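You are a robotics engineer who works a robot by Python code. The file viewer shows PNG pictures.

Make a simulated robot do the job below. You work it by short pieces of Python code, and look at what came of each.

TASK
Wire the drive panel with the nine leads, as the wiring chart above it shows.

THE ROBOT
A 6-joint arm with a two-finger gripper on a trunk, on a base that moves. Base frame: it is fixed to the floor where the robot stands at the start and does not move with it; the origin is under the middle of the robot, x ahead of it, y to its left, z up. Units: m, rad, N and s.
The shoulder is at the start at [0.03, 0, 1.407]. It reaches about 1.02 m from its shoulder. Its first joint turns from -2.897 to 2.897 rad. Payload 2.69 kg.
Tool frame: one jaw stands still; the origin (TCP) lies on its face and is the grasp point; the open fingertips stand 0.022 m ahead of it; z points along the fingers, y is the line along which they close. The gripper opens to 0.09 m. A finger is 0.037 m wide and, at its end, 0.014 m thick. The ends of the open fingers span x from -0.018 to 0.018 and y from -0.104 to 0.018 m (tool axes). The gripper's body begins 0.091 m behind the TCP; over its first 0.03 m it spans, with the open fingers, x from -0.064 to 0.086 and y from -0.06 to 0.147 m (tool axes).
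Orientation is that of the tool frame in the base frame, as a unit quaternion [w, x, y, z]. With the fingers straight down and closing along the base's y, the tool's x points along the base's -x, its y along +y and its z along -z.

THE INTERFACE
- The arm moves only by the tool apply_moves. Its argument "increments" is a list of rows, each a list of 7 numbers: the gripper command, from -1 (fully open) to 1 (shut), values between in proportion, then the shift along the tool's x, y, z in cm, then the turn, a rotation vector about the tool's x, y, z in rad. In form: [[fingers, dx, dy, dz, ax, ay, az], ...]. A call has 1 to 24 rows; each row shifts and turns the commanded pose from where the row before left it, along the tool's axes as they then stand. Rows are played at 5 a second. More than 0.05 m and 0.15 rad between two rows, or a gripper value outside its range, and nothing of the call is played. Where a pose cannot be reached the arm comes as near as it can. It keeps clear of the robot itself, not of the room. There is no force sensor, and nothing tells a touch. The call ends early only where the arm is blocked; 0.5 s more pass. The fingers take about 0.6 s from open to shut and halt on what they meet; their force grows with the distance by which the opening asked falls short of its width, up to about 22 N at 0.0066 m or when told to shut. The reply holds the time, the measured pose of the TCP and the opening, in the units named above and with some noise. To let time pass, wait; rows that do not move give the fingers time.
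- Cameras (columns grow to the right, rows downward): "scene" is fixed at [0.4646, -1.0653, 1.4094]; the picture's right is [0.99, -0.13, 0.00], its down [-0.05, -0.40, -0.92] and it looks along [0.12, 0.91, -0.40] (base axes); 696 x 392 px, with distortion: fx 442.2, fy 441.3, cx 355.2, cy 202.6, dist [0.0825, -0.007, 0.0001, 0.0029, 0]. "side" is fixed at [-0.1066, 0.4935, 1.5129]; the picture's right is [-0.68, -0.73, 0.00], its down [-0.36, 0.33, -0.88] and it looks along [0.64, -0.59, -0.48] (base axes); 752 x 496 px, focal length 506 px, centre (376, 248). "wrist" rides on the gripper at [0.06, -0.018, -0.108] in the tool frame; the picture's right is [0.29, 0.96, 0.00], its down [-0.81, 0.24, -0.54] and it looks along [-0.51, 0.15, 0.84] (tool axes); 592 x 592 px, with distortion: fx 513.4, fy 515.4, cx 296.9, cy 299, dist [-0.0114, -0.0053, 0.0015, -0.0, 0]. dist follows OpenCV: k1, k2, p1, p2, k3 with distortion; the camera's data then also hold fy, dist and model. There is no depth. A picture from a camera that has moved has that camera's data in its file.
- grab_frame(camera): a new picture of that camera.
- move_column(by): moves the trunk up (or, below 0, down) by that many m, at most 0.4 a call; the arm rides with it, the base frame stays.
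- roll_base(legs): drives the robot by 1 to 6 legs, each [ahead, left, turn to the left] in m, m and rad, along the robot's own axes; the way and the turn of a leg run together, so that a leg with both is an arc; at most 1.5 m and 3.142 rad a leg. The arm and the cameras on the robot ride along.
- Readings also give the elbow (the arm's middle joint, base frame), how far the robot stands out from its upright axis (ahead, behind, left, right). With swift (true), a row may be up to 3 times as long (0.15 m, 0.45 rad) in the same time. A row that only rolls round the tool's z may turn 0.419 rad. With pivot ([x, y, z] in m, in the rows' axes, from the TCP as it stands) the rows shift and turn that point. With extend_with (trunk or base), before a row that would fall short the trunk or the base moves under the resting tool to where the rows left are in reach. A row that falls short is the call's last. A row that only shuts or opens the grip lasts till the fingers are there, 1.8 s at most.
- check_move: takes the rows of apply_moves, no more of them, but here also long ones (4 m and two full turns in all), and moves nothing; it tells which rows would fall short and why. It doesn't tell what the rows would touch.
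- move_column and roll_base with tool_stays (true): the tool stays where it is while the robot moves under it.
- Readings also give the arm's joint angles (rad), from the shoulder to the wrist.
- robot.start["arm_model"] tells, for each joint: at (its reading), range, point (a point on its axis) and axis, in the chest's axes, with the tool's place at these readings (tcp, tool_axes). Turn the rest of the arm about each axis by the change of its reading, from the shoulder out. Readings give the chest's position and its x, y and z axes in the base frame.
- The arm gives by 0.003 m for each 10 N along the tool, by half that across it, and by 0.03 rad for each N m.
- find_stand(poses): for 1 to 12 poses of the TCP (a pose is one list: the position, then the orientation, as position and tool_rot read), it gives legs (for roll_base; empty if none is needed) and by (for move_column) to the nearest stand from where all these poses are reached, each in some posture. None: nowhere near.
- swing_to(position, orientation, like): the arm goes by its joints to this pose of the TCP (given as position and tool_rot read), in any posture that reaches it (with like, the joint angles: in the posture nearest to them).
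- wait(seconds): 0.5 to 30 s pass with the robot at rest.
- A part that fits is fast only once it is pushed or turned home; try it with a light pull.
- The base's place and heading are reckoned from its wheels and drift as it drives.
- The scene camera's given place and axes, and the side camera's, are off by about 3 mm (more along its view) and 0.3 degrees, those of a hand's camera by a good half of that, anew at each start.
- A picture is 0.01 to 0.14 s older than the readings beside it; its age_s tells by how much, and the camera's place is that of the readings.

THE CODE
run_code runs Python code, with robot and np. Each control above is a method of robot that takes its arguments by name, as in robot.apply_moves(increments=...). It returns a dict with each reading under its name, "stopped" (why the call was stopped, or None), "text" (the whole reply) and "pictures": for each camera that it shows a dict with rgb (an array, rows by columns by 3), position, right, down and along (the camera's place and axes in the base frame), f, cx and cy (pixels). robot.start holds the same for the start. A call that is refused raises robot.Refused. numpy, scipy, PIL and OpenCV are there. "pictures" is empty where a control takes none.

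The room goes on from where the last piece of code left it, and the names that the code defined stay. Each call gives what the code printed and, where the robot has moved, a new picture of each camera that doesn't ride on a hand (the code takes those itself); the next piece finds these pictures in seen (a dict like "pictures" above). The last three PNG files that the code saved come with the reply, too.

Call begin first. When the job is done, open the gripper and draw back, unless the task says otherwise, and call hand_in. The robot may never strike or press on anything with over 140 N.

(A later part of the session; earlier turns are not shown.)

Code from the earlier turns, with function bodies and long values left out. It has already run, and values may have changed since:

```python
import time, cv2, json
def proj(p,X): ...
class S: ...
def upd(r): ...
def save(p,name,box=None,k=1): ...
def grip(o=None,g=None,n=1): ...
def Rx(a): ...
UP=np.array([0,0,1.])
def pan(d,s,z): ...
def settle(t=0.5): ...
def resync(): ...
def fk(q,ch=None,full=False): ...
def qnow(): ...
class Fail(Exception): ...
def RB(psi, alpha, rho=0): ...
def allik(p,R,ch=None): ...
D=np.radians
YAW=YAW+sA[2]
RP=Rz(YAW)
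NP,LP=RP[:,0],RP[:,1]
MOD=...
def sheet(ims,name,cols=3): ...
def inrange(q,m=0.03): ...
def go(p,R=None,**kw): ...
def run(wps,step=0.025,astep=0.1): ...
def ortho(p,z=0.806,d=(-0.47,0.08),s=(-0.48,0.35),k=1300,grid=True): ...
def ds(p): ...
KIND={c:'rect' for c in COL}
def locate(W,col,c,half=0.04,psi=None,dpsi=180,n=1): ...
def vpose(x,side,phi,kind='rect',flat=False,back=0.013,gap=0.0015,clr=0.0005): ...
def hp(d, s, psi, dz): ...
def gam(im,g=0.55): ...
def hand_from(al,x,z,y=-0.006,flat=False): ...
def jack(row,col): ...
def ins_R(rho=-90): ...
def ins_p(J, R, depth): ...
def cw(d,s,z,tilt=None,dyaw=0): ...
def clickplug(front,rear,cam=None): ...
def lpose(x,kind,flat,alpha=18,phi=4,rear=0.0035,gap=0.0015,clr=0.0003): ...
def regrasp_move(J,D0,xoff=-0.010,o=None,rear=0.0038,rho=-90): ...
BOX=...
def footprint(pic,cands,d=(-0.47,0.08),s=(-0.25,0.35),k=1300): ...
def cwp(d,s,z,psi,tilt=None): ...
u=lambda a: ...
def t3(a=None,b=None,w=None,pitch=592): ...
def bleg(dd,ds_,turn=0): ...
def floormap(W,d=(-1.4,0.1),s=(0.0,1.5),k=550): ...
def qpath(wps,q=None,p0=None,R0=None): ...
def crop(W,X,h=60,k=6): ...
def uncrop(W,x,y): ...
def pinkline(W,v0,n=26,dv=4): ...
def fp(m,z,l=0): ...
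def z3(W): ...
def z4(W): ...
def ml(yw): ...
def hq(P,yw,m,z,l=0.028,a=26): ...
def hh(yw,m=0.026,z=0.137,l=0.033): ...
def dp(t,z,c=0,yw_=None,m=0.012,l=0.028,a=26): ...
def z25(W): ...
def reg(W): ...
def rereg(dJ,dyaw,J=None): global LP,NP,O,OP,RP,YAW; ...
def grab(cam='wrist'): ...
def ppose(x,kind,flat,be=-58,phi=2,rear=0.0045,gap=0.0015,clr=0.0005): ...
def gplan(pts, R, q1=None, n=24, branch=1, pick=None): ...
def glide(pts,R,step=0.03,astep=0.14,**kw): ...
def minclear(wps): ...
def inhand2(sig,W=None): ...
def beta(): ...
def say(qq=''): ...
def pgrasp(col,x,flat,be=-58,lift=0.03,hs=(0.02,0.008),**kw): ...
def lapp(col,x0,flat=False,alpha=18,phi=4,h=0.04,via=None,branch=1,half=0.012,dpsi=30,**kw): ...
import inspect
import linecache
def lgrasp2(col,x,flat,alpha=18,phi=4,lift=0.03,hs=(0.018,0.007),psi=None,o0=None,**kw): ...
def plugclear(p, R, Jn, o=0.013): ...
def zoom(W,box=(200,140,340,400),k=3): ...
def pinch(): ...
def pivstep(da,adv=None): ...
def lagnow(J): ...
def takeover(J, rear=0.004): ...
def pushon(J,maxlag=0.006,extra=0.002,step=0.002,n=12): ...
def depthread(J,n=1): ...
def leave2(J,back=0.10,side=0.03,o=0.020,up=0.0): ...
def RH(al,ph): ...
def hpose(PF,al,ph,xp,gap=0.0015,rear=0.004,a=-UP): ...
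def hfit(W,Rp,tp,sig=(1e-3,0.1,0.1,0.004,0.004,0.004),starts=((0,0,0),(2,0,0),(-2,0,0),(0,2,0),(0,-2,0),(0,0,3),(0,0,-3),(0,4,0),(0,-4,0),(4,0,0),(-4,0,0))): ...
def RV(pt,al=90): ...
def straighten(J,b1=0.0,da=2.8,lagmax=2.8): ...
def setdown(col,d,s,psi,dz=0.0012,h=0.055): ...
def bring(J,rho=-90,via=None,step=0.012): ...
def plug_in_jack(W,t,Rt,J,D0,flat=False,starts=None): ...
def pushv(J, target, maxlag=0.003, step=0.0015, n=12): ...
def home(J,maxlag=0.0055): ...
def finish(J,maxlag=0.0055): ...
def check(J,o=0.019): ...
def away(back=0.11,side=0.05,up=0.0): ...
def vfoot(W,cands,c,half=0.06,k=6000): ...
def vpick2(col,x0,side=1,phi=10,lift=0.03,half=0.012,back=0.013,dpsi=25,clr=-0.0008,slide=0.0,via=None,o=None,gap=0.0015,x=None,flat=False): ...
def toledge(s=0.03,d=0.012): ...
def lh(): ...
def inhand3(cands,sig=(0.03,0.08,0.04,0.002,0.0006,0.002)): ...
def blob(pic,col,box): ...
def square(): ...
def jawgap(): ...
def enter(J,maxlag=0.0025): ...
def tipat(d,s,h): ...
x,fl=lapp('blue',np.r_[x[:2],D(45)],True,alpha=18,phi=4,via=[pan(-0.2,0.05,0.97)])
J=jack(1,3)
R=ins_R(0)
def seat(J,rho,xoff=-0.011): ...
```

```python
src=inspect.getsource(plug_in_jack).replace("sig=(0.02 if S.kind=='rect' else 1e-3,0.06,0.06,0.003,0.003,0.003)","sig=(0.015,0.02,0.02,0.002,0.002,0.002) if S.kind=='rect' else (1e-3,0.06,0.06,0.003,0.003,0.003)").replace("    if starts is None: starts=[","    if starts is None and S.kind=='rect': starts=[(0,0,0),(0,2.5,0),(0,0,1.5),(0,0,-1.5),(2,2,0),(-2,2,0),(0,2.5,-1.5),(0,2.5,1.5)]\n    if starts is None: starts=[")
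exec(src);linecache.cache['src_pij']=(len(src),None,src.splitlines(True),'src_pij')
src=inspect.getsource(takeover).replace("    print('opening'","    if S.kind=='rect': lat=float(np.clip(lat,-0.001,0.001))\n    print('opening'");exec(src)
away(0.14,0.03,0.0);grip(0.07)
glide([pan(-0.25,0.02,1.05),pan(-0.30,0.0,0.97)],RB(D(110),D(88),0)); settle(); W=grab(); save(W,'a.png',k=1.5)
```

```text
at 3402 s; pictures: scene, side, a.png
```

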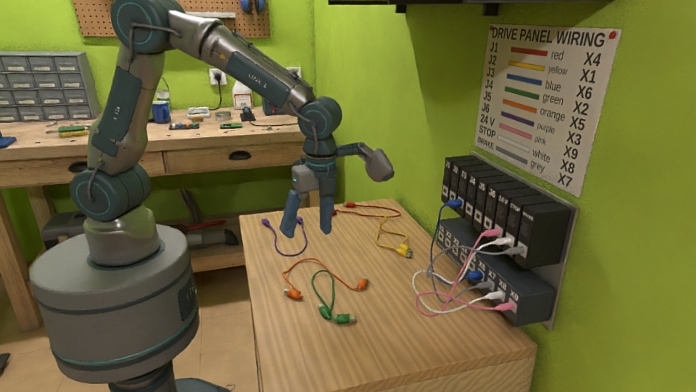

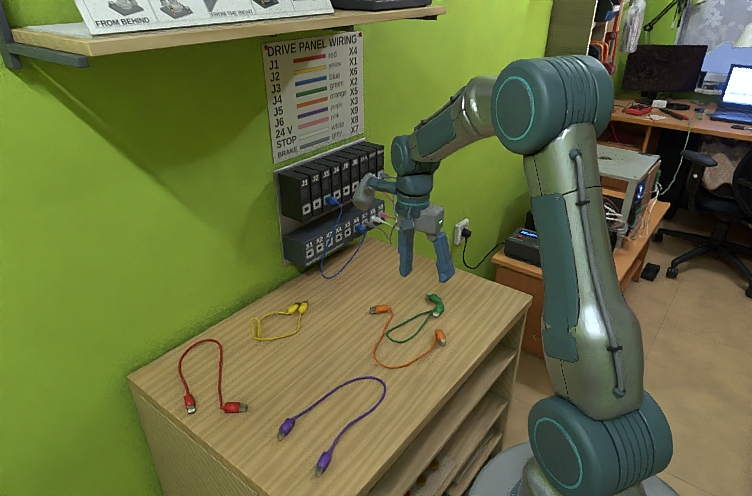

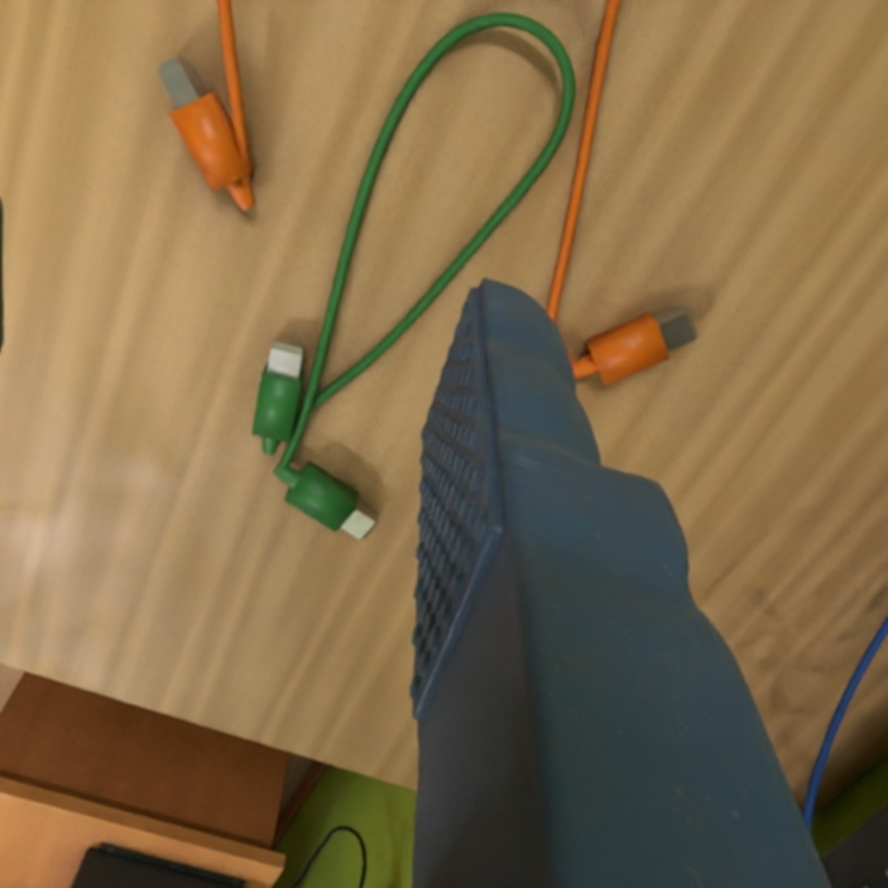

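```python
import inspect
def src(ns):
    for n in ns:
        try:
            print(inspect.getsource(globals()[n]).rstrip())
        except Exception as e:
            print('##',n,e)
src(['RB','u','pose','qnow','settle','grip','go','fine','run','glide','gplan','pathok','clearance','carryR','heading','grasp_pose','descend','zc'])
```

```text
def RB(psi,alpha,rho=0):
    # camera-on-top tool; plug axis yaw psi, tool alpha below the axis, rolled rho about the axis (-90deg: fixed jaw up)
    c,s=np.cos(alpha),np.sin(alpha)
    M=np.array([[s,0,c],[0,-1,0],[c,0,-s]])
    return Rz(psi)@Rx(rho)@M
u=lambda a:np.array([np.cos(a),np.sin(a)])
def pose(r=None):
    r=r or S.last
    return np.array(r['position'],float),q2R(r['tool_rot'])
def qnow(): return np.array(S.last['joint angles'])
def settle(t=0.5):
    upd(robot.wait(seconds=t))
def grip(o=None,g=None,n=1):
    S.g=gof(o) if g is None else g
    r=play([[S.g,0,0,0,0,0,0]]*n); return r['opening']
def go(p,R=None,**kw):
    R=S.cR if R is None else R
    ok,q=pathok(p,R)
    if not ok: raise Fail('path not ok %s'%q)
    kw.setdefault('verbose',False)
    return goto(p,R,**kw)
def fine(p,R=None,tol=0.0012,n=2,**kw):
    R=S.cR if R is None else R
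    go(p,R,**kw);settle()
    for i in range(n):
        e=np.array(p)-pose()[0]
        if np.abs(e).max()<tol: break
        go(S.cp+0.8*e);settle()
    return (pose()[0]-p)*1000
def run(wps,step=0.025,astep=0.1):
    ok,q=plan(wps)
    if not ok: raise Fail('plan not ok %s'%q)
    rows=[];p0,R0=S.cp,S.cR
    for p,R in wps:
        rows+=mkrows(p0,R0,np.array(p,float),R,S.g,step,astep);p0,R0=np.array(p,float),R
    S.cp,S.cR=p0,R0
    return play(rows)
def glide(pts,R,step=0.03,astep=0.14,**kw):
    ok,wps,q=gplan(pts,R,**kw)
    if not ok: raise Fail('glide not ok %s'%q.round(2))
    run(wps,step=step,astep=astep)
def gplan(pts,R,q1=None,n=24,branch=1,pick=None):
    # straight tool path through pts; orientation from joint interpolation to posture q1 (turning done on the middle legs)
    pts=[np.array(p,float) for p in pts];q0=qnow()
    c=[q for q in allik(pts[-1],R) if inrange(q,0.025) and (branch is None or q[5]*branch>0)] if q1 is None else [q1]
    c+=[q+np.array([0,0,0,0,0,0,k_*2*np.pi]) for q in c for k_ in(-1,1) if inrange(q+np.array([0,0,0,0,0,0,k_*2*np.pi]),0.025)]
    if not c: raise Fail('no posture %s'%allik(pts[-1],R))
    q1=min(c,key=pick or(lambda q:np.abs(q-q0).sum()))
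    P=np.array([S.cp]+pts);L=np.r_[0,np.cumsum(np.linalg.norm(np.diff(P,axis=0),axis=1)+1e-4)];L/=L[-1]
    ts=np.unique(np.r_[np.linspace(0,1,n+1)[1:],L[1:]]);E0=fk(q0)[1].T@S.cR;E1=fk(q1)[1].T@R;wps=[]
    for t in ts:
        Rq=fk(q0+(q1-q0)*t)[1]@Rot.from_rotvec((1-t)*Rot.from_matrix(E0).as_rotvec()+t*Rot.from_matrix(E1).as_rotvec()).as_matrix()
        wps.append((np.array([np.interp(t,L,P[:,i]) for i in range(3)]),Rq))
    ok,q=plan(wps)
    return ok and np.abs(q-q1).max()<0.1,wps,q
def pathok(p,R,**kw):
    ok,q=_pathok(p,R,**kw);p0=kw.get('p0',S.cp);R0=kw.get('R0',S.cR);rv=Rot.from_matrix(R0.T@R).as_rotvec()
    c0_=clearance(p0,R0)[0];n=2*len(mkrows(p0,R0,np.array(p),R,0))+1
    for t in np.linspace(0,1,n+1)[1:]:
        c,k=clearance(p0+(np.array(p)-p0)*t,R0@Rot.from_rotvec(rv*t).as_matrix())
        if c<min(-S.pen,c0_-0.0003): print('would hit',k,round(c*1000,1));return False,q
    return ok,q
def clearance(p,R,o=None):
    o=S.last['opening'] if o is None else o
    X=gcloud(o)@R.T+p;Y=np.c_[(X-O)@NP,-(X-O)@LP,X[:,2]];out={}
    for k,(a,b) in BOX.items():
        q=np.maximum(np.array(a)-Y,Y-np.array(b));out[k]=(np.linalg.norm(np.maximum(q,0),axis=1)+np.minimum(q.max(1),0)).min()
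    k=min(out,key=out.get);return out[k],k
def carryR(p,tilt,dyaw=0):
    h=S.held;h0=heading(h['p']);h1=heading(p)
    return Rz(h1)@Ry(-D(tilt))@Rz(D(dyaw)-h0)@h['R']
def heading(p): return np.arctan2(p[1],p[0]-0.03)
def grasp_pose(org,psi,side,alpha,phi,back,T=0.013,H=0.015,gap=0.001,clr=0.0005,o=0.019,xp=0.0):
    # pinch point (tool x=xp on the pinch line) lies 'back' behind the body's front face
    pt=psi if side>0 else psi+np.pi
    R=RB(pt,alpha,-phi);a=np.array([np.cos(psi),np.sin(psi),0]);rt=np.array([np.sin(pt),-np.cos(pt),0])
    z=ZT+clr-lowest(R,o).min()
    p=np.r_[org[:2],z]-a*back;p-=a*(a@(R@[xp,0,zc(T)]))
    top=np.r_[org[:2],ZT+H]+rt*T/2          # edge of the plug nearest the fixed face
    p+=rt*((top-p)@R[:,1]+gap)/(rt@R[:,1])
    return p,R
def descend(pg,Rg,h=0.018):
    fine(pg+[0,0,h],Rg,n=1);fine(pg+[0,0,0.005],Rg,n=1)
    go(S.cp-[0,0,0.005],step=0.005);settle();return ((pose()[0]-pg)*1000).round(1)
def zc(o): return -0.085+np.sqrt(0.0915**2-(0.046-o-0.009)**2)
at 3402 s; pictures: none, as the robot has not moved
```

```python
import linecache,re
def findsrc(name):
    for k in sorted([k for k in linecache.cache if k.startswith('code')],key=lambda k:int(re.sub(r'\D','',k) or 0),reverse=True):
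        L=linecache.cache[k]
        if len(L)<3: continue
        L=L[2]
        for i,l in enumerate(L):
            if l.startswith('def %s('%name):
                j=i+1
                while j<len(L) and (L[j].startswith(' ') or not L[j].strip()): j+=1
                return ''.join(L[i:j])
print(findsrc('plug_in_jack'));print(findsrc('takeover'));print(findsrc('hand_from'));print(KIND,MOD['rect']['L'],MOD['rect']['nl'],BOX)
sc=grab('scene');sd=grab('side');W=grab()
save(ortho(sc),'a.png');save(sd,'b.png',k=1.6);save(W,'c.png',k=1.5)
```

```text
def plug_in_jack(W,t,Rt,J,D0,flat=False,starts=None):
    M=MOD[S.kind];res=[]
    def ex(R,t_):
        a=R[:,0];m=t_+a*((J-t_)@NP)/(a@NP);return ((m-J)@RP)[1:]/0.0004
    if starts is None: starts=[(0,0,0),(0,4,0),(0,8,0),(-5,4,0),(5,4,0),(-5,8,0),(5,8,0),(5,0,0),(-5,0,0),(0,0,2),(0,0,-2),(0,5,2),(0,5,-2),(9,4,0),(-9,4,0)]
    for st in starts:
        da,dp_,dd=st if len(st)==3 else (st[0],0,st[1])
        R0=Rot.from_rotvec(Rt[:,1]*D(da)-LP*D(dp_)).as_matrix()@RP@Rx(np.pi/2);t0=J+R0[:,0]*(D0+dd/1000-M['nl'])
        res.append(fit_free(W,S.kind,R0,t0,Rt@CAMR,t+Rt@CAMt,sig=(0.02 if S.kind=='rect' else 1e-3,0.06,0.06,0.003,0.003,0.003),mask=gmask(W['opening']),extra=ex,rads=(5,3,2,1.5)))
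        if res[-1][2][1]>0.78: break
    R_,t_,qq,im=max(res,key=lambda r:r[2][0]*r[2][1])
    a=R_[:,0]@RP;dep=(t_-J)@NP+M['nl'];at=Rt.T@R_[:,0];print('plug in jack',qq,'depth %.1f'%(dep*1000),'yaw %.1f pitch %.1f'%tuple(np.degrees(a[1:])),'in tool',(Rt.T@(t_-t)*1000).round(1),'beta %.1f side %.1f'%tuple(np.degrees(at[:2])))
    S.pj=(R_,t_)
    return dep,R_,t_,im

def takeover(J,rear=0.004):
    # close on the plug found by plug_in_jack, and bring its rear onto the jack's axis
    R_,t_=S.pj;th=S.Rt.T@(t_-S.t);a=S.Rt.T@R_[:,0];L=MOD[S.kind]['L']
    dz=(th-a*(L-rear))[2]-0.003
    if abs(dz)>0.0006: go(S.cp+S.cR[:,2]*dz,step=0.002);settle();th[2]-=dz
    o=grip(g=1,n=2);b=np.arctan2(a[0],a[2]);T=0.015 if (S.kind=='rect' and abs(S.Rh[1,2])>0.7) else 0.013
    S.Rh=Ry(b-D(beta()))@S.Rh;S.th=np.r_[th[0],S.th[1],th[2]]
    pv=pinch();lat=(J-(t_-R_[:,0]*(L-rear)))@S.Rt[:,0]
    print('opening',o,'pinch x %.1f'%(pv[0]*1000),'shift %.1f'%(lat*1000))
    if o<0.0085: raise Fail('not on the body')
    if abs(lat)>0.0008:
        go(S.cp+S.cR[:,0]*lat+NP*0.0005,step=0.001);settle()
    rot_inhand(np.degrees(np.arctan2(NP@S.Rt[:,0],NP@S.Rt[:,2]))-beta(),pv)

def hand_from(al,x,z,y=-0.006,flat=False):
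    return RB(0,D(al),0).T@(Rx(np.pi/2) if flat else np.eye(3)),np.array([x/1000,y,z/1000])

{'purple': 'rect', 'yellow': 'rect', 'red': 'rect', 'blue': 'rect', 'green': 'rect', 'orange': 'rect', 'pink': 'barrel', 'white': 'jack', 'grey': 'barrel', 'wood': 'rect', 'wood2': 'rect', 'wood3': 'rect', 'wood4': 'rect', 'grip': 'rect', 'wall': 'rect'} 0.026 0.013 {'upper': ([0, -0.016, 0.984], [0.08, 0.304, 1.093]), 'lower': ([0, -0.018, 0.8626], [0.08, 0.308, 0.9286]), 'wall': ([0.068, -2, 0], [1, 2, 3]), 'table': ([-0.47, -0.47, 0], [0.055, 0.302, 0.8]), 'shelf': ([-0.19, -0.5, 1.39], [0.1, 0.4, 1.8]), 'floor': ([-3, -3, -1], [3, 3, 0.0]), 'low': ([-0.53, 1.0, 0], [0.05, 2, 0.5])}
at 3402 s; pictures: a.png, b.png, c.png
```

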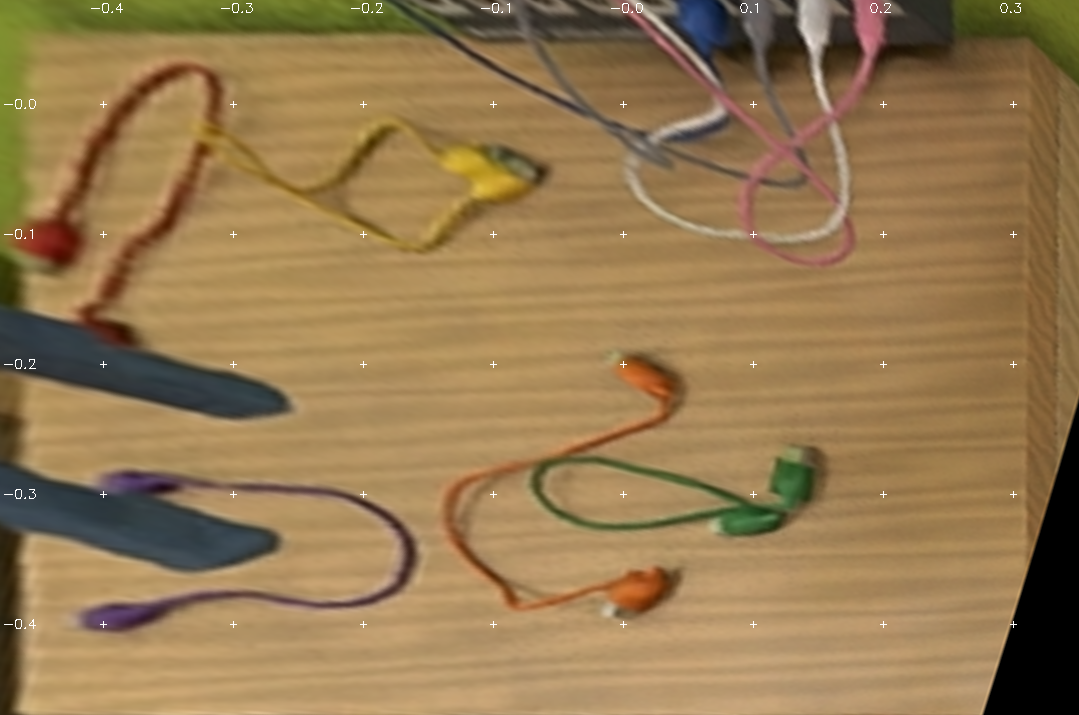

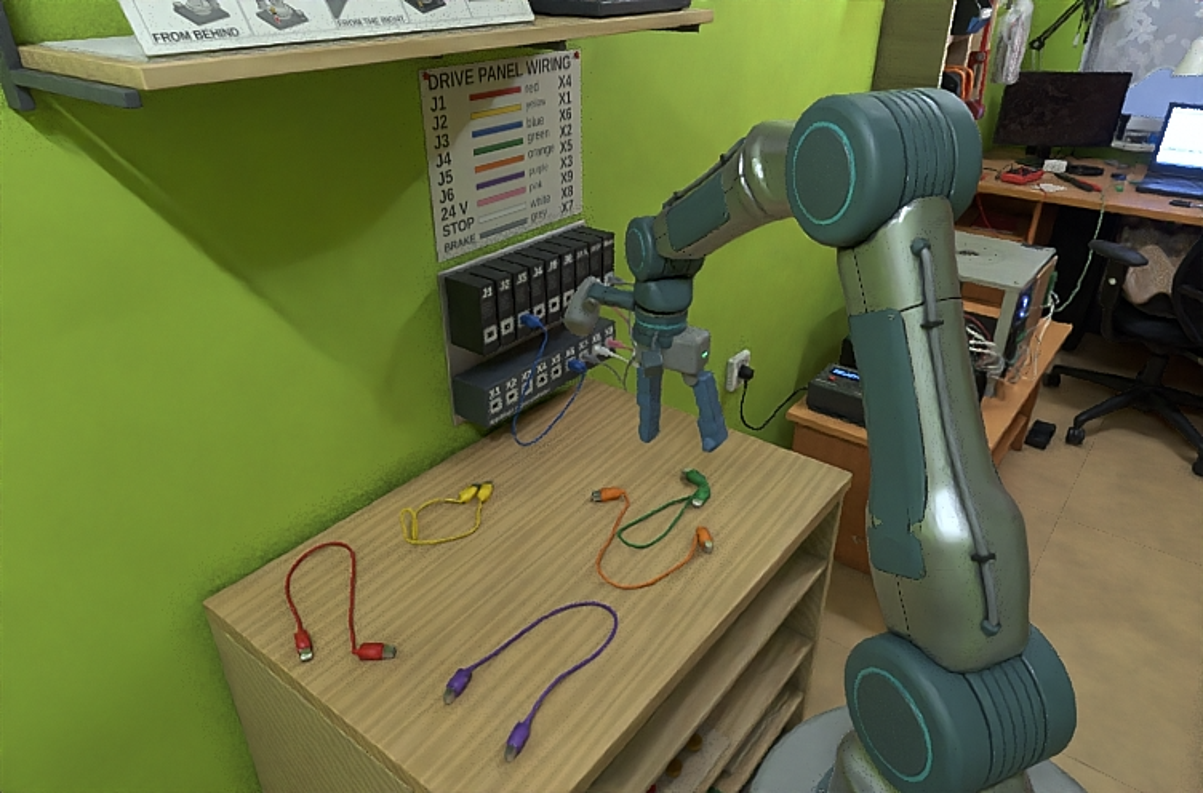

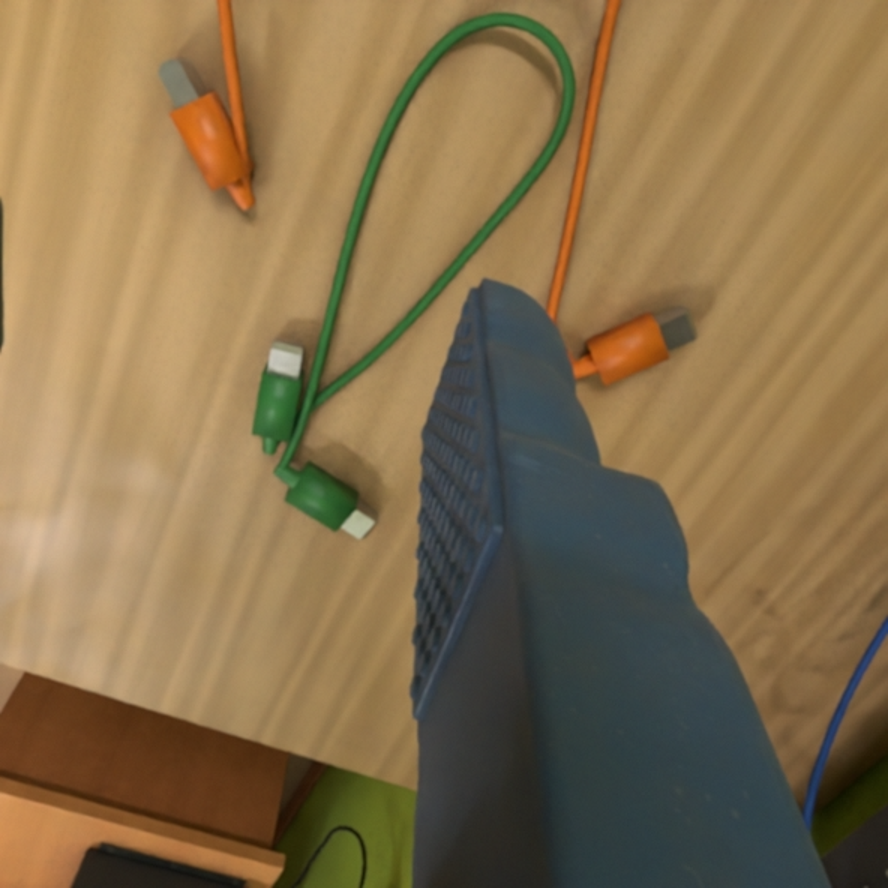

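```python
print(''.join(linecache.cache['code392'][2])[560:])
x0=clickplug((192/1.5,100/1.5),(228/1.5,180/1.5),W)
xo,fl,im=locate(W,'orange',x0[:2]-0.013*u(x0[2]),0.008,x0[2],20)[0]
pg,Rg=vpose(xo,-1,8,back=0.010);ok,wps,q=gplan([pg+[0,0,0.11]],Rg);print(ok,q.round(2),qnow().round(2))
sheet([im,vfoot(W,[(pg,Rg,0.020)],ds(xo),0.04)],'a.png')
```

```text
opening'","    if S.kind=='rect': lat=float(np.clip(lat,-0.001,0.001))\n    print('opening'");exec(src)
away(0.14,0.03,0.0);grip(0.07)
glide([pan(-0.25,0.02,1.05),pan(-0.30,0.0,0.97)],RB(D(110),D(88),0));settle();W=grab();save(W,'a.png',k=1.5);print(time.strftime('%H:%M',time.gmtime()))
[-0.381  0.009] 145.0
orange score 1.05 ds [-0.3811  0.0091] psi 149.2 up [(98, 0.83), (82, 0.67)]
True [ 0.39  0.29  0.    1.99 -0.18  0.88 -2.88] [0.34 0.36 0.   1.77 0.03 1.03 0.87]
at 3402 s; pictures: a.png
```

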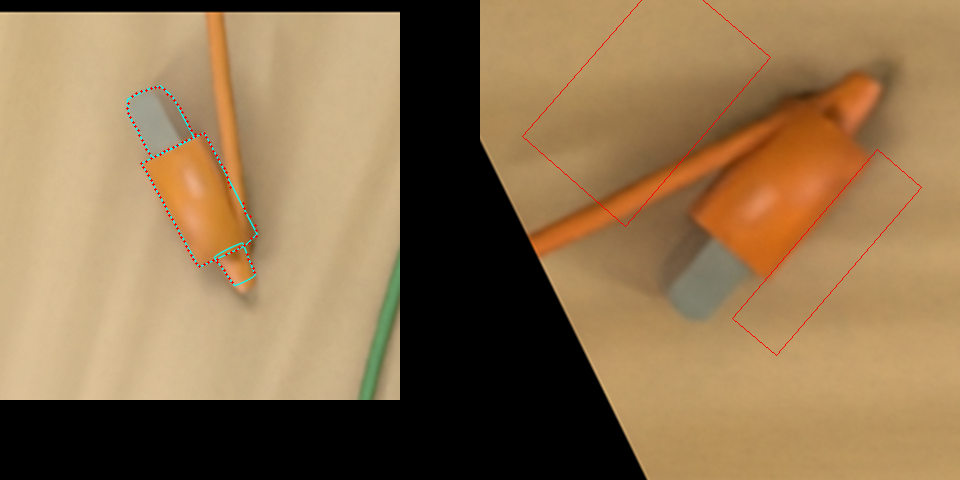

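```python
grip(0.04);glide([pg+[0,0,0.11]],Rg);go(pg+[0,0,0.05],step=0.02);settle();W=grab()
xo,fl,im=locate(W,'orange',xo[:2]-0.013*u(xo[2]),0.008,xo[2],15)[0]
sd=grab('side');uv=proj(sd,np.r_[xo[:2],0.807]).astype(int)
sheet([cv2.resize(gam(W['rgb'],0.8)[30:430,100:500],None,fx=2,fy=2,interpolation=cv2.INTER_CUBIC),cv2.resize(sd['rgb'][uv[1]-40:uv[1]+40,uv[0]-50:uv[0]+30],None,fx=10,fy=10,interpolation=cv2.INTER_CUBIC)],'a.png')
```

```text
orange score 1.16 ds [-0.3801  0.0087] psi 149.0 up [(110, 0.77), (61, 0.41)]
at 3415 s; pictures: scene, side, a.png
```

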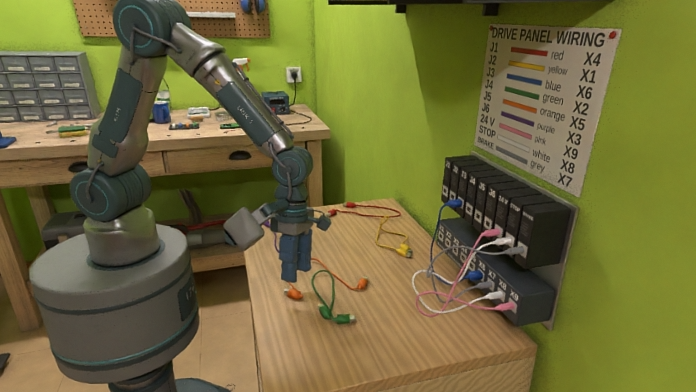

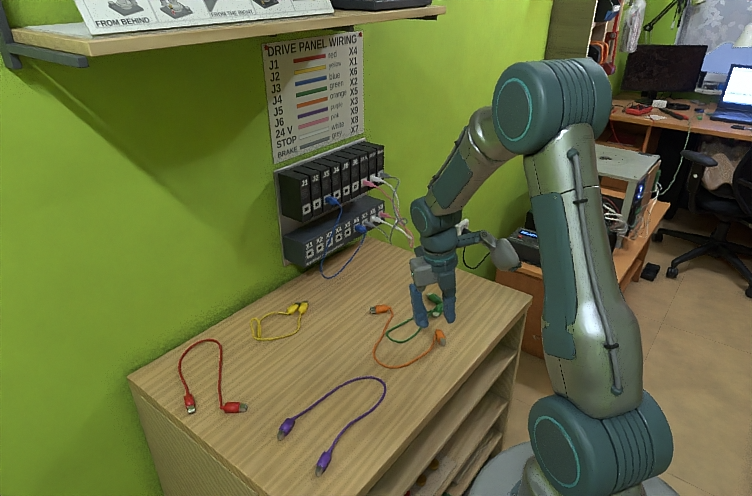

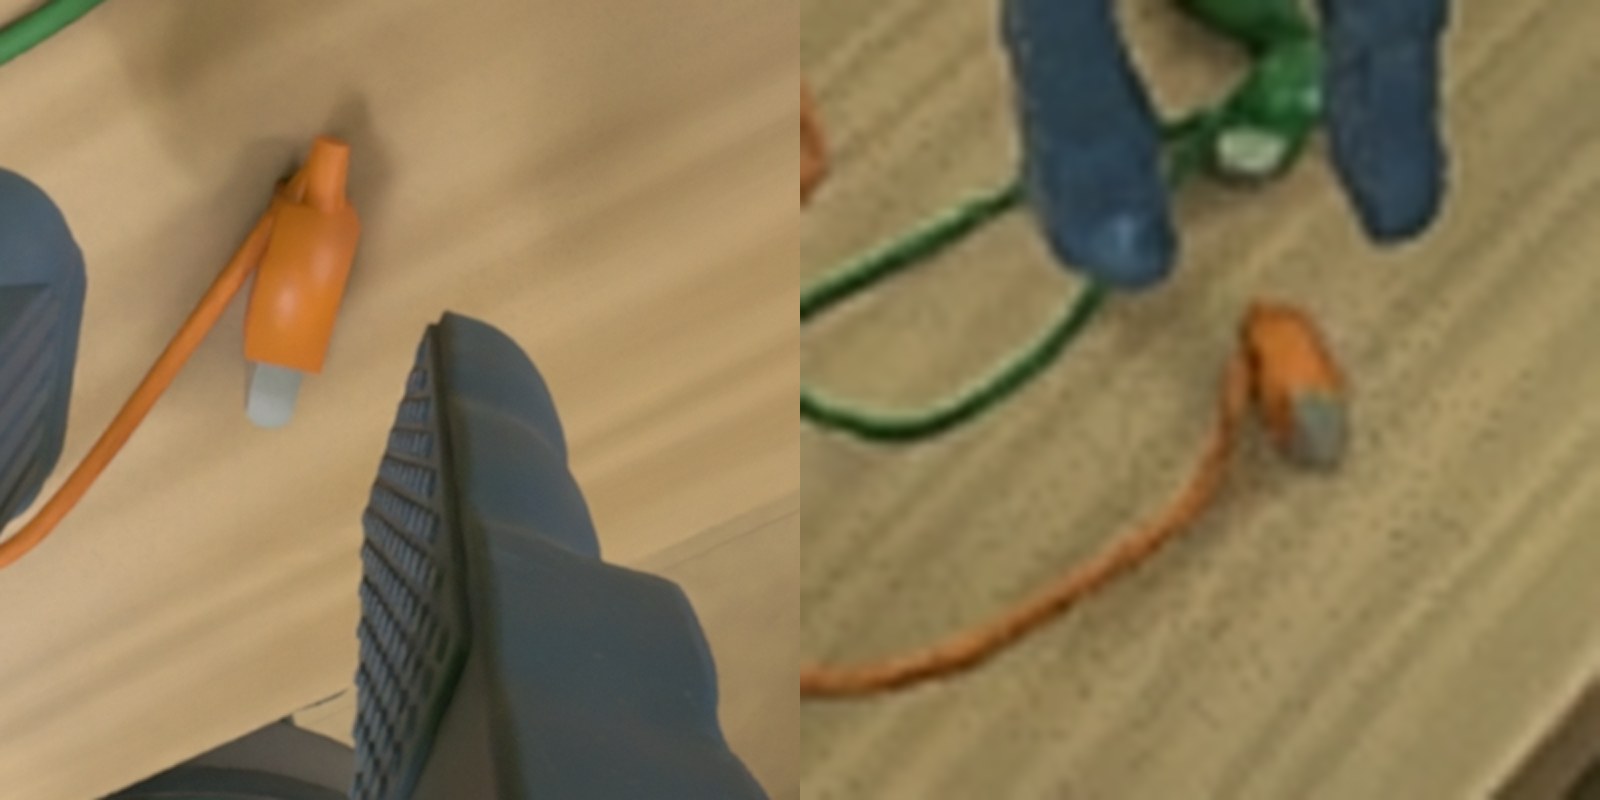

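```python
vpick2('orange',xo,side=-1,phi=8,back=0.009,clr=0.0006,x=xo,flat=False,lift=0.025)
wps=[cw(-0.37,-0.03,0.90,0,-15),cw(-0.33,-0.11,1.0,0,-40),cw(-0.29,-0.14,1.12,8,-60),cw(-0.27,-0.14,1.22,22,-70),cw(-0.27,-0.16,1.32,35,-80),cw(-0.26,-0.24,1.32,35,-80)];qpath(wps);print(minclear(wps))
```

```text
descend [ 0.9 -0.7  0.4]
opening 0.012 0.012 q [ 0.39  0.43  0.    2.07 -0.23  0.68 -2.81]
True [-0.37 -0.03  0.9 ] [ 0.29  0.32  0.    2.06 -0.17  0.82 -2.61] elbow [-0.6  -0.18  1.38] wrist [-0.34 -0.05  1.14]
True [-0.33 -0.11  1.  ] [ 0.1   0.21  0.    1.9  -0.1   1.13 -2.27] elbow [-0.63 -0.22  1.39] wrist [-0.3  -0.13  1.24]
True [-0.29 -0.14  1.12] [ 0.04  0.14  0.    1.66 -0.06  1.33 -1.97] elbow [-0.66 -0.23  1.4 ] wrist [-0.29 -0.15  1.36]
True [-0.27 -0.14  1.22] [ 0.04  0.05  0.    1.52 -0.04  1.32 -1.81] elbow [-0.69 -0.24  1.41] wrist [-0.33 -0.16  1.45]
True [-0.27 -0.16  1.32] [ 0.01 -0.04  0.    1.4  -0.01  1.31 -1.66] elbow [-0.73 -0.25  1.41] wrist [-0.38 -0.18  1.53]
True [-0.26 -0.24  1.32] [-0.15 -0.04  0.    1.4  -0.01  1.31 -1.66] elbow [-0.73 -0.25  1.41] wrist [-0.37 -0.25  1.53]
(np.float64(0.048), 'shelf')
at 3425 s; pictures: scene, side, a.png
```

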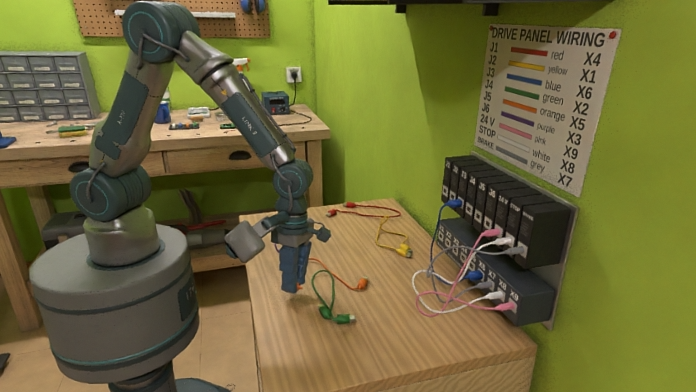

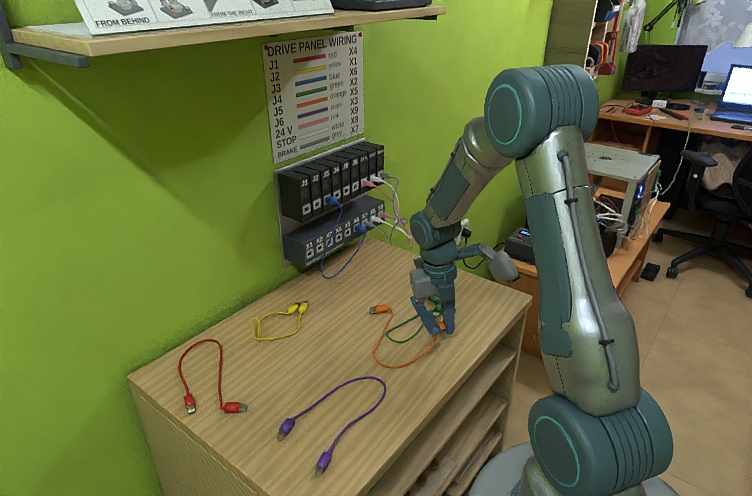

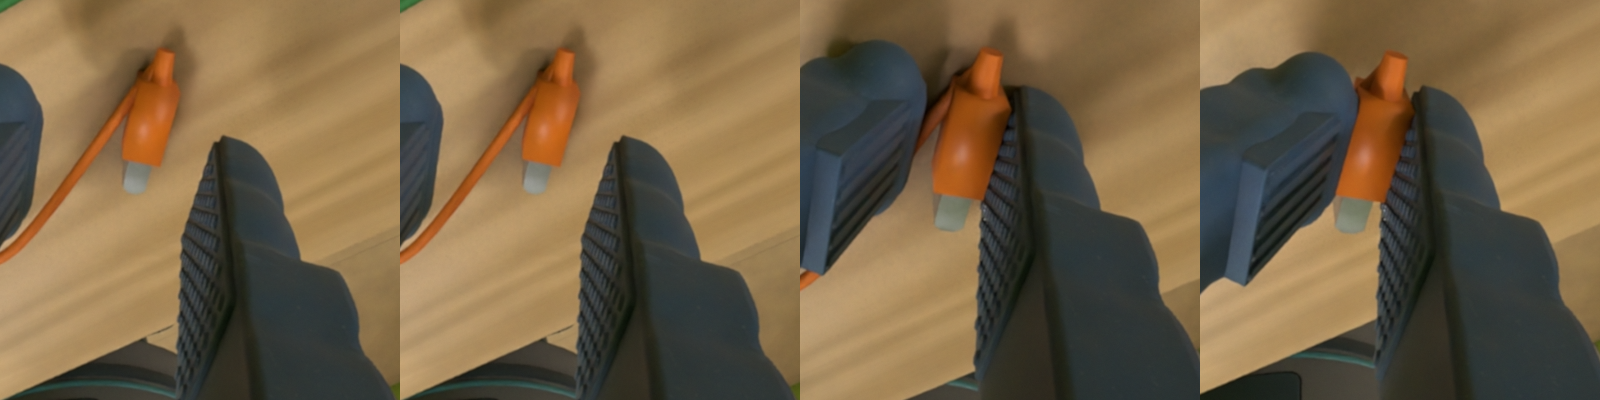

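```python
run(wps,step=0.012,astep=0.08);robot.wait(seconds=3);settle();print(S.last['opening'])
wps=[cw(-0.215,-0.285,1.31,42,-85),cw(-0.21,-0.275,1.26,40,-85),cw(-0.19,-0.24,1.19,30,-90),cw(-0.15,-0.14,1.08,15,-100),cwp(-0.11,-0.02,0.95,20,3),hp(-0.085,0.055,18,0.05)]
qpath(wps);print(minclear(wps));save(grab(),'a.png')
```

```text
0.012
True [-0.215 -0.285  1.31 ] [-0.22 -0.01  0.    1.43  0.01  1.13 -1.6 ] elbow [-0.71 -0.26  1.41] wrist [-0.35 -0.28  1.51]
True [-0.21  -0.275  1.26 ] [-0.21  0.    0.    1.54  0.01  1.04 -1.6 ] elbow [-0.71 -0.26  1.41] wrist [-0.34 -0.27  1.46]
True [-0.19 -0.24  1.19] [-0.14  0.13  0.    1.52  0.02  1.1  -1.52] elbow [-0.66 -0.25  1.4 ] wrist [-0.28 -0.24  1.41]
would hit shelf -4.1
False [-0.15 -0.14  1.08] [ 0.03  0.43  0.    1.35  0.04  1.23 -1.36] elbow [-0.55 -0.21  1.36] wrist [-0.18 -0.14  1.32]
True [-0.11 -0.02  0.95] [ 0.22  0.8   0.    1.08  0.13  1.29 -0.61] elbow [-0.46 -0.13  1.26] wrist [-0.12  0.01  1.19]
True [-0.094  0.049  0.872] [ 0.3   1.04  0.    0.82  0.12  1.36 -0.64] elbow [-0.42 -0.09  1.18] wrist [-0.09  0.08  1.11]
(np.float64(0.014), 'shelf')
at 3443 s; pictures: scene, side, a.png
```

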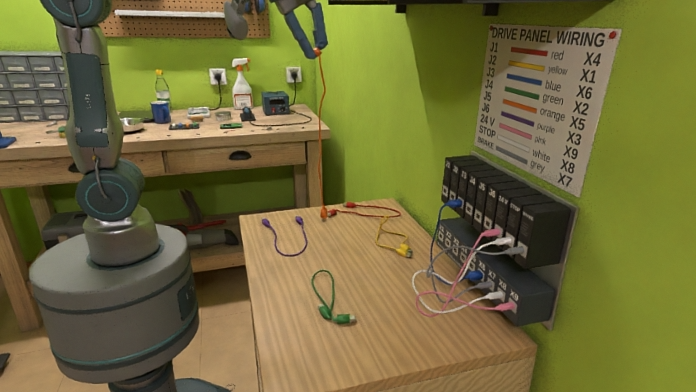

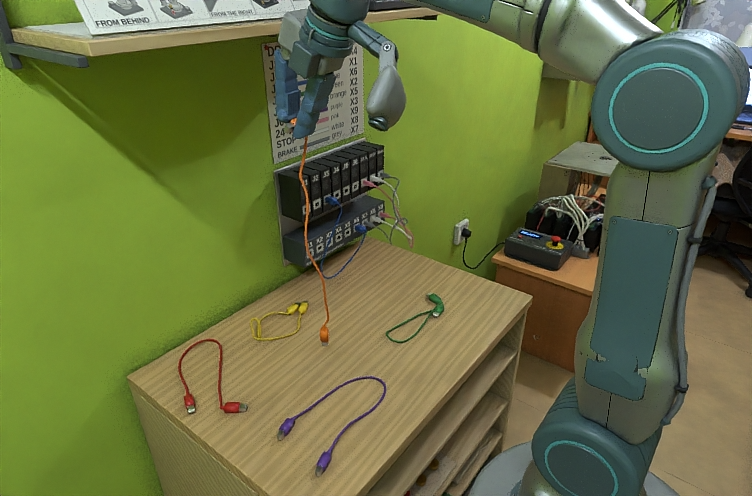

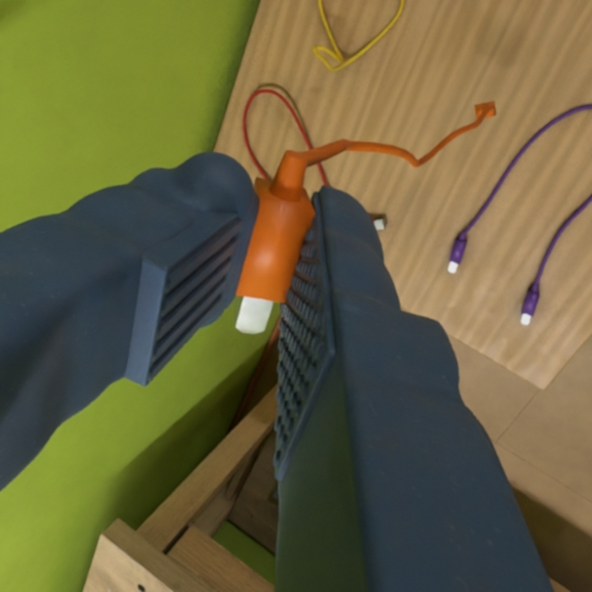

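```python
wps=[cw(-0.225,-0.28,1.31,42,-105),cw(-0.22,-0.27,1.26,40,-110),cw(-0.205,-0.24,1.19,32,-115),cw(-0.165,-0.14,1.08,20,-118),cwp(-0.115,-0.02,0.95,20,3),hp(-0.085,0.055,18,0.05)]
qpath(wps);print(minclear(wps));run(wps,step=0.011,astep=0.07);settle();print(S.last['opening'])
x,fl=setdown('orange',-0.085,0.06,18,dz=0.0)
fpim=footprint(grab('scene'),[lpose(x,'rect',fl,18,4)],d=(-0.42,0.02),s=(-0.32,0.32))
sheet([fpim,S.W['rgb'],S.im],'a.png',cols=2)
```

```text
True [-0.225 -0.28   1.31 ] [-0.19 -0.03  0.    1.46  0.08  1.12 -1.31] elbow [-0.72 -0.26  1.41] wrist [-0.36 -0.26  1.51]
True [-0.22 -0.27  1.26] [-0.16 -0.03  0.    1.58  0.1   1.02 -1.25] elbow [-0.72 -0.26  1.41] wrist [-0.35 -0.25  1.46]
True [-0.205 -0.24   1.19 ] [-0.11  0.07  0.    1.61  0.11  1.03 -1.16] elbow [-0.68 -0.25  1.41] wrist [-0.31 -0.23  1.41]
True [-0.165 -0.14   1.08 ] [ 0.06  0.34  0.    1.52  0.1   1.07 -1.1 ] elbow [-0.58 -0.22  1.38] wrist [-0.22 -0.13  1.31]
True [-0.115 -0.02   0.95 ] [ 0.22  0.78  0.    1.11  0.13  1.28 -0.61] elbow [-0.46 -0.13  1.27] wrist [-0.12  0.01  1.19]
True [-0.094  0.049  0.872] [ 0.3   1.04  0.    0.82  0.12  1.36 -0.64] elbow [-0.42 -0.09  1.18] wrist [-0.09  0.08  1.11]
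(np.float64(0.021), 'shelf')
0.012
orange score 1.20 ds [-0.0815  0.059 ] psi 18.6 up [(109, 0.78), (41, 0.28)]
at 3466 s; pictures: scene, side, a.png
```

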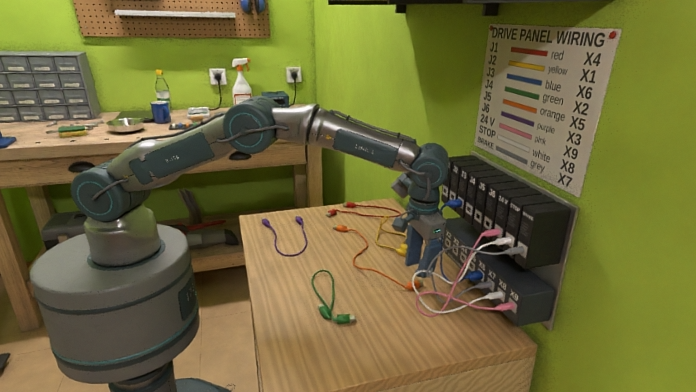

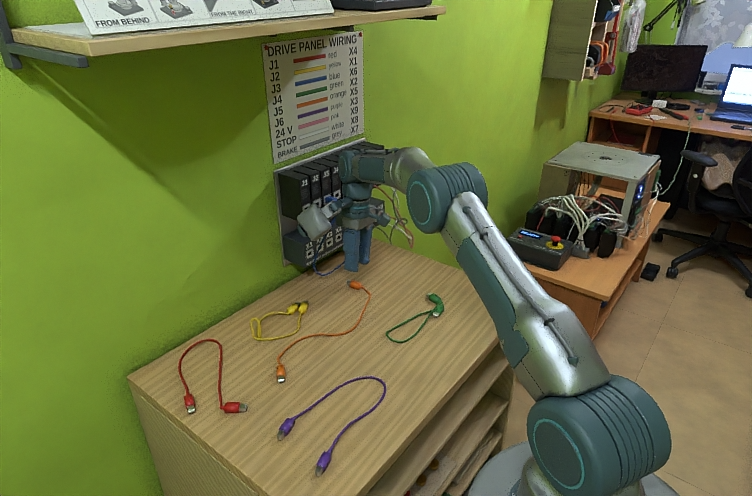

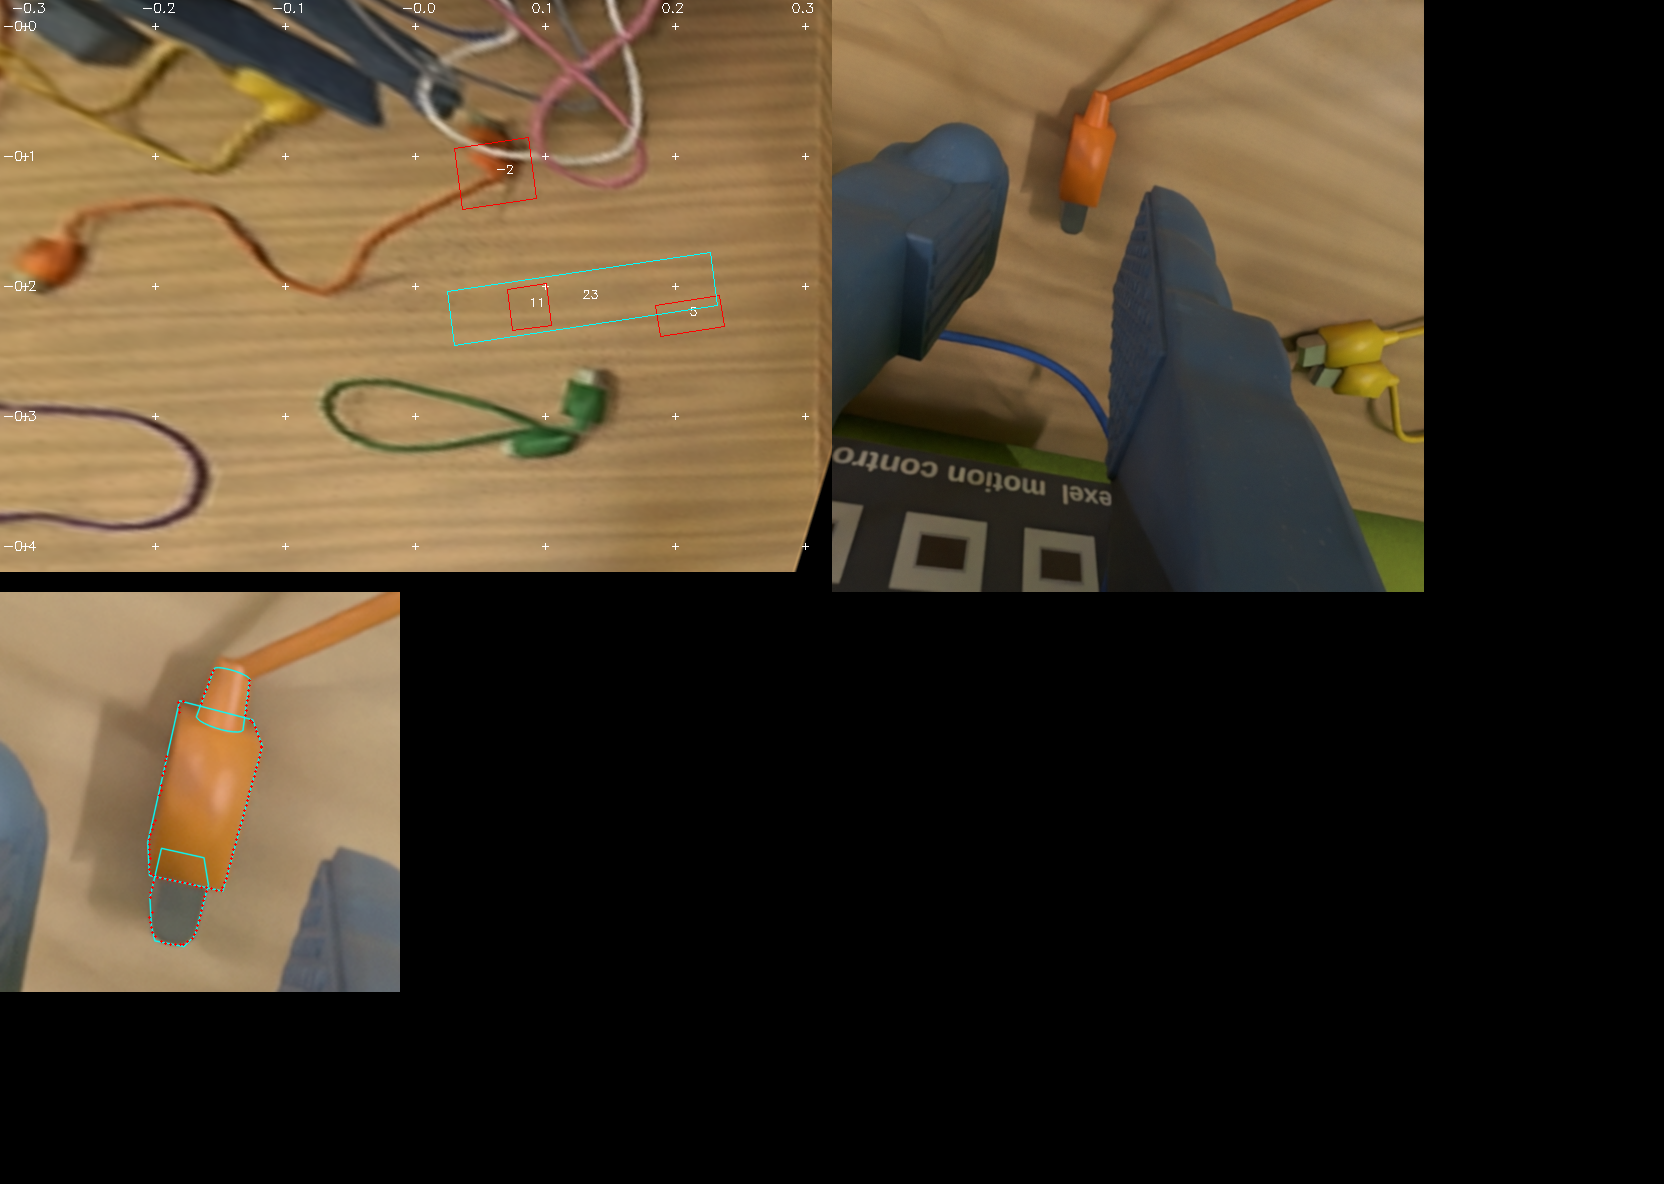

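```python
def best(p,R,sh,dd=0):
    c=[q for q in allik(p+LP*-sh-NP*dd,R) if q[5]>0];
    c=[q for q in c if inrange(q,0.0)]
    return c
Rh,th=hand_from(17,-11,24,-0.006)
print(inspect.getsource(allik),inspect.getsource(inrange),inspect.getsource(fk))
for sh in (0,0.1,0.15,0.2,0.25):
    print('shift',sh)
    for row,col in[(0,5),(0,3),(0,1),(1,6),(1,1)]:
        R=RP@Rx(D(-90))@Rh.T;p=jack(row,col)-0.015*NP-R@th
        print('  ',row,col,[q.round(2) for q in best(p,R,sh)][:1])
    pg,Rg=lpose(x,'rect',False,17,4);print('   lg',[q.round(2) for q in best(pg,Rg,sh)][:1])
```

```text
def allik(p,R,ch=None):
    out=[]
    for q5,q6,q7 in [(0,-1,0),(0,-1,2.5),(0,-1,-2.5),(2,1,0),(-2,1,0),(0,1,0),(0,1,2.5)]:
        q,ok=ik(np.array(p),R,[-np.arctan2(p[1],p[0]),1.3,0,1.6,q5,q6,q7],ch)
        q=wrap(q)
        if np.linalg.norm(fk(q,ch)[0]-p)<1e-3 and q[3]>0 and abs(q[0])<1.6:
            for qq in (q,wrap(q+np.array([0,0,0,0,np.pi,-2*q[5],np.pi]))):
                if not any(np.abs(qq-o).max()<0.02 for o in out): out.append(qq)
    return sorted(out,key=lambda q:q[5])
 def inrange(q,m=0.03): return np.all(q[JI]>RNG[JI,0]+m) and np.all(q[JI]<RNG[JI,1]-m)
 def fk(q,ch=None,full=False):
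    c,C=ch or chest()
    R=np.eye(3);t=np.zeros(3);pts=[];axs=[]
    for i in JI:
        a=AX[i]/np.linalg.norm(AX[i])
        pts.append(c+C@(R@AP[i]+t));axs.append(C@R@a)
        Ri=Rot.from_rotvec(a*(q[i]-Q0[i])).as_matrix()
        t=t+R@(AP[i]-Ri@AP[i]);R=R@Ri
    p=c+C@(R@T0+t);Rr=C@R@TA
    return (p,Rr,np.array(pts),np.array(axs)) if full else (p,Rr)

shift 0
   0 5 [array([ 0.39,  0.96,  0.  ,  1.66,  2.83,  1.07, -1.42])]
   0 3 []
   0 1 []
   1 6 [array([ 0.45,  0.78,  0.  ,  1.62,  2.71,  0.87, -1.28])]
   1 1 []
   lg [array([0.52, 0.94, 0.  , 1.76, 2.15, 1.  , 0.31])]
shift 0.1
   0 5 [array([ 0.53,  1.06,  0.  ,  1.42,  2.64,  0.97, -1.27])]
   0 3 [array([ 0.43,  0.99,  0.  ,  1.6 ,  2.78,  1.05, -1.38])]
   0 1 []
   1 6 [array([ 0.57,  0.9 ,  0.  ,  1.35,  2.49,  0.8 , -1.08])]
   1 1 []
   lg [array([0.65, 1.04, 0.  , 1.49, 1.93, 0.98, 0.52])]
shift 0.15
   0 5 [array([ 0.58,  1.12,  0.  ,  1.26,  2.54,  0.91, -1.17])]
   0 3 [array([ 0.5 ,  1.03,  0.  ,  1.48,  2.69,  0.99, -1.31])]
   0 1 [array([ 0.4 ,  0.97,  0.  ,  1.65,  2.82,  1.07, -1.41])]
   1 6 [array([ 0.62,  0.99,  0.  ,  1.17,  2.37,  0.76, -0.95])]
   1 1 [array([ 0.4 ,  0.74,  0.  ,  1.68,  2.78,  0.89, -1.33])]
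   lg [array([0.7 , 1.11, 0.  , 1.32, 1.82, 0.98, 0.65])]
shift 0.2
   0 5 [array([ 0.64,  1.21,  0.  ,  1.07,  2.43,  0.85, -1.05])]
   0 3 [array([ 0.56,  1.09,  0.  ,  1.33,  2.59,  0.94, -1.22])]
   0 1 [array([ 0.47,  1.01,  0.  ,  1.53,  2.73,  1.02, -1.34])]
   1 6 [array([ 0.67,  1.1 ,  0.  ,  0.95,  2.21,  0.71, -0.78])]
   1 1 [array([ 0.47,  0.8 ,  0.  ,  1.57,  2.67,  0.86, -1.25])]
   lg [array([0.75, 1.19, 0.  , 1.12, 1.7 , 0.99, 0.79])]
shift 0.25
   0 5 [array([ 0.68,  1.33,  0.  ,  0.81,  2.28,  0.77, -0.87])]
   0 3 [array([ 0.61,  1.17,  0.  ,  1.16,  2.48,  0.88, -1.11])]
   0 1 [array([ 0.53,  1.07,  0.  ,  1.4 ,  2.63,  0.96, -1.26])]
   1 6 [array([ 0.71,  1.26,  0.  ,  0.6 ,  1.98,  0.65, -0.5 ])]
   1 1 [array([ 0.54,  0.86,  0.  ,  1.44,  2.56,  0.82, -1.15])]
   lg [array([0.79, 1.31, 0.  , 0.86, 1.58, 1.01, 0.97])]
at 3466 s; pictures: none, as the robot has not moved
```

```python
grip(0.05);go(np.r_[S.cp[:2],0.93]-0.02*NP,step=0.02)
glide([pan(-0.22,0.0,1.0),pan(-0.15,0.03,0.97)],RB(YAW+D(8),D(-5),0));settle();W=grab();r0=reg(W);print(qnow().round(2),S.last['robot x, y, heading'])
r=robot.roll_base(legs=[bleg(0,-0.16)],tool_stays=True);upd(r);print(r['stopped'],r['text'][:200]);p_=S.cp.copy();R_=S.cR.copy();resync();print((S.cp-p_).round(4));W1=grab();r1=reg(W1);print(qnow().round(2),S.last['robot x, y, heading'])
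sheet([W['rgb'],W1['rgb']],'a.png')
```

```text
n 175 rms 0.19 panel shift (d,left,up) mm [-0.2 -1.1  0.6] rot mrad [ 0.9 -3.9 -0. ]
[0.54 0.73 0.   2.02 2.27 1.41 0.28] [-0.0082, -0.0014, 0.003]
None clock: 3478.8
position: [0.6608, -0.17, 0.9703]
tool_rot: [-0.113, 0.666, 0.11, 0.729]
opening: 0.0501
joint angles: [0.745, 0.897, 0.0, 1.607, 2.044, 1.354, 0.546]
elbow: [0.2432, -0.0719, 1.2308]
tr
[0.0006 0.0024 0.0005]
n 174 rms 0.21 panel shift (d,left,up) mm [ 0.8 -0.1  1.2] rot mrad [ 1.3 -4.1  2. ]
[0.75 0.9  0.   1.61 2.04 1.35 0.55] [-0.0354, 0.1568, 0.002]
at 3479 s; pictures: scene, side, a.png
```

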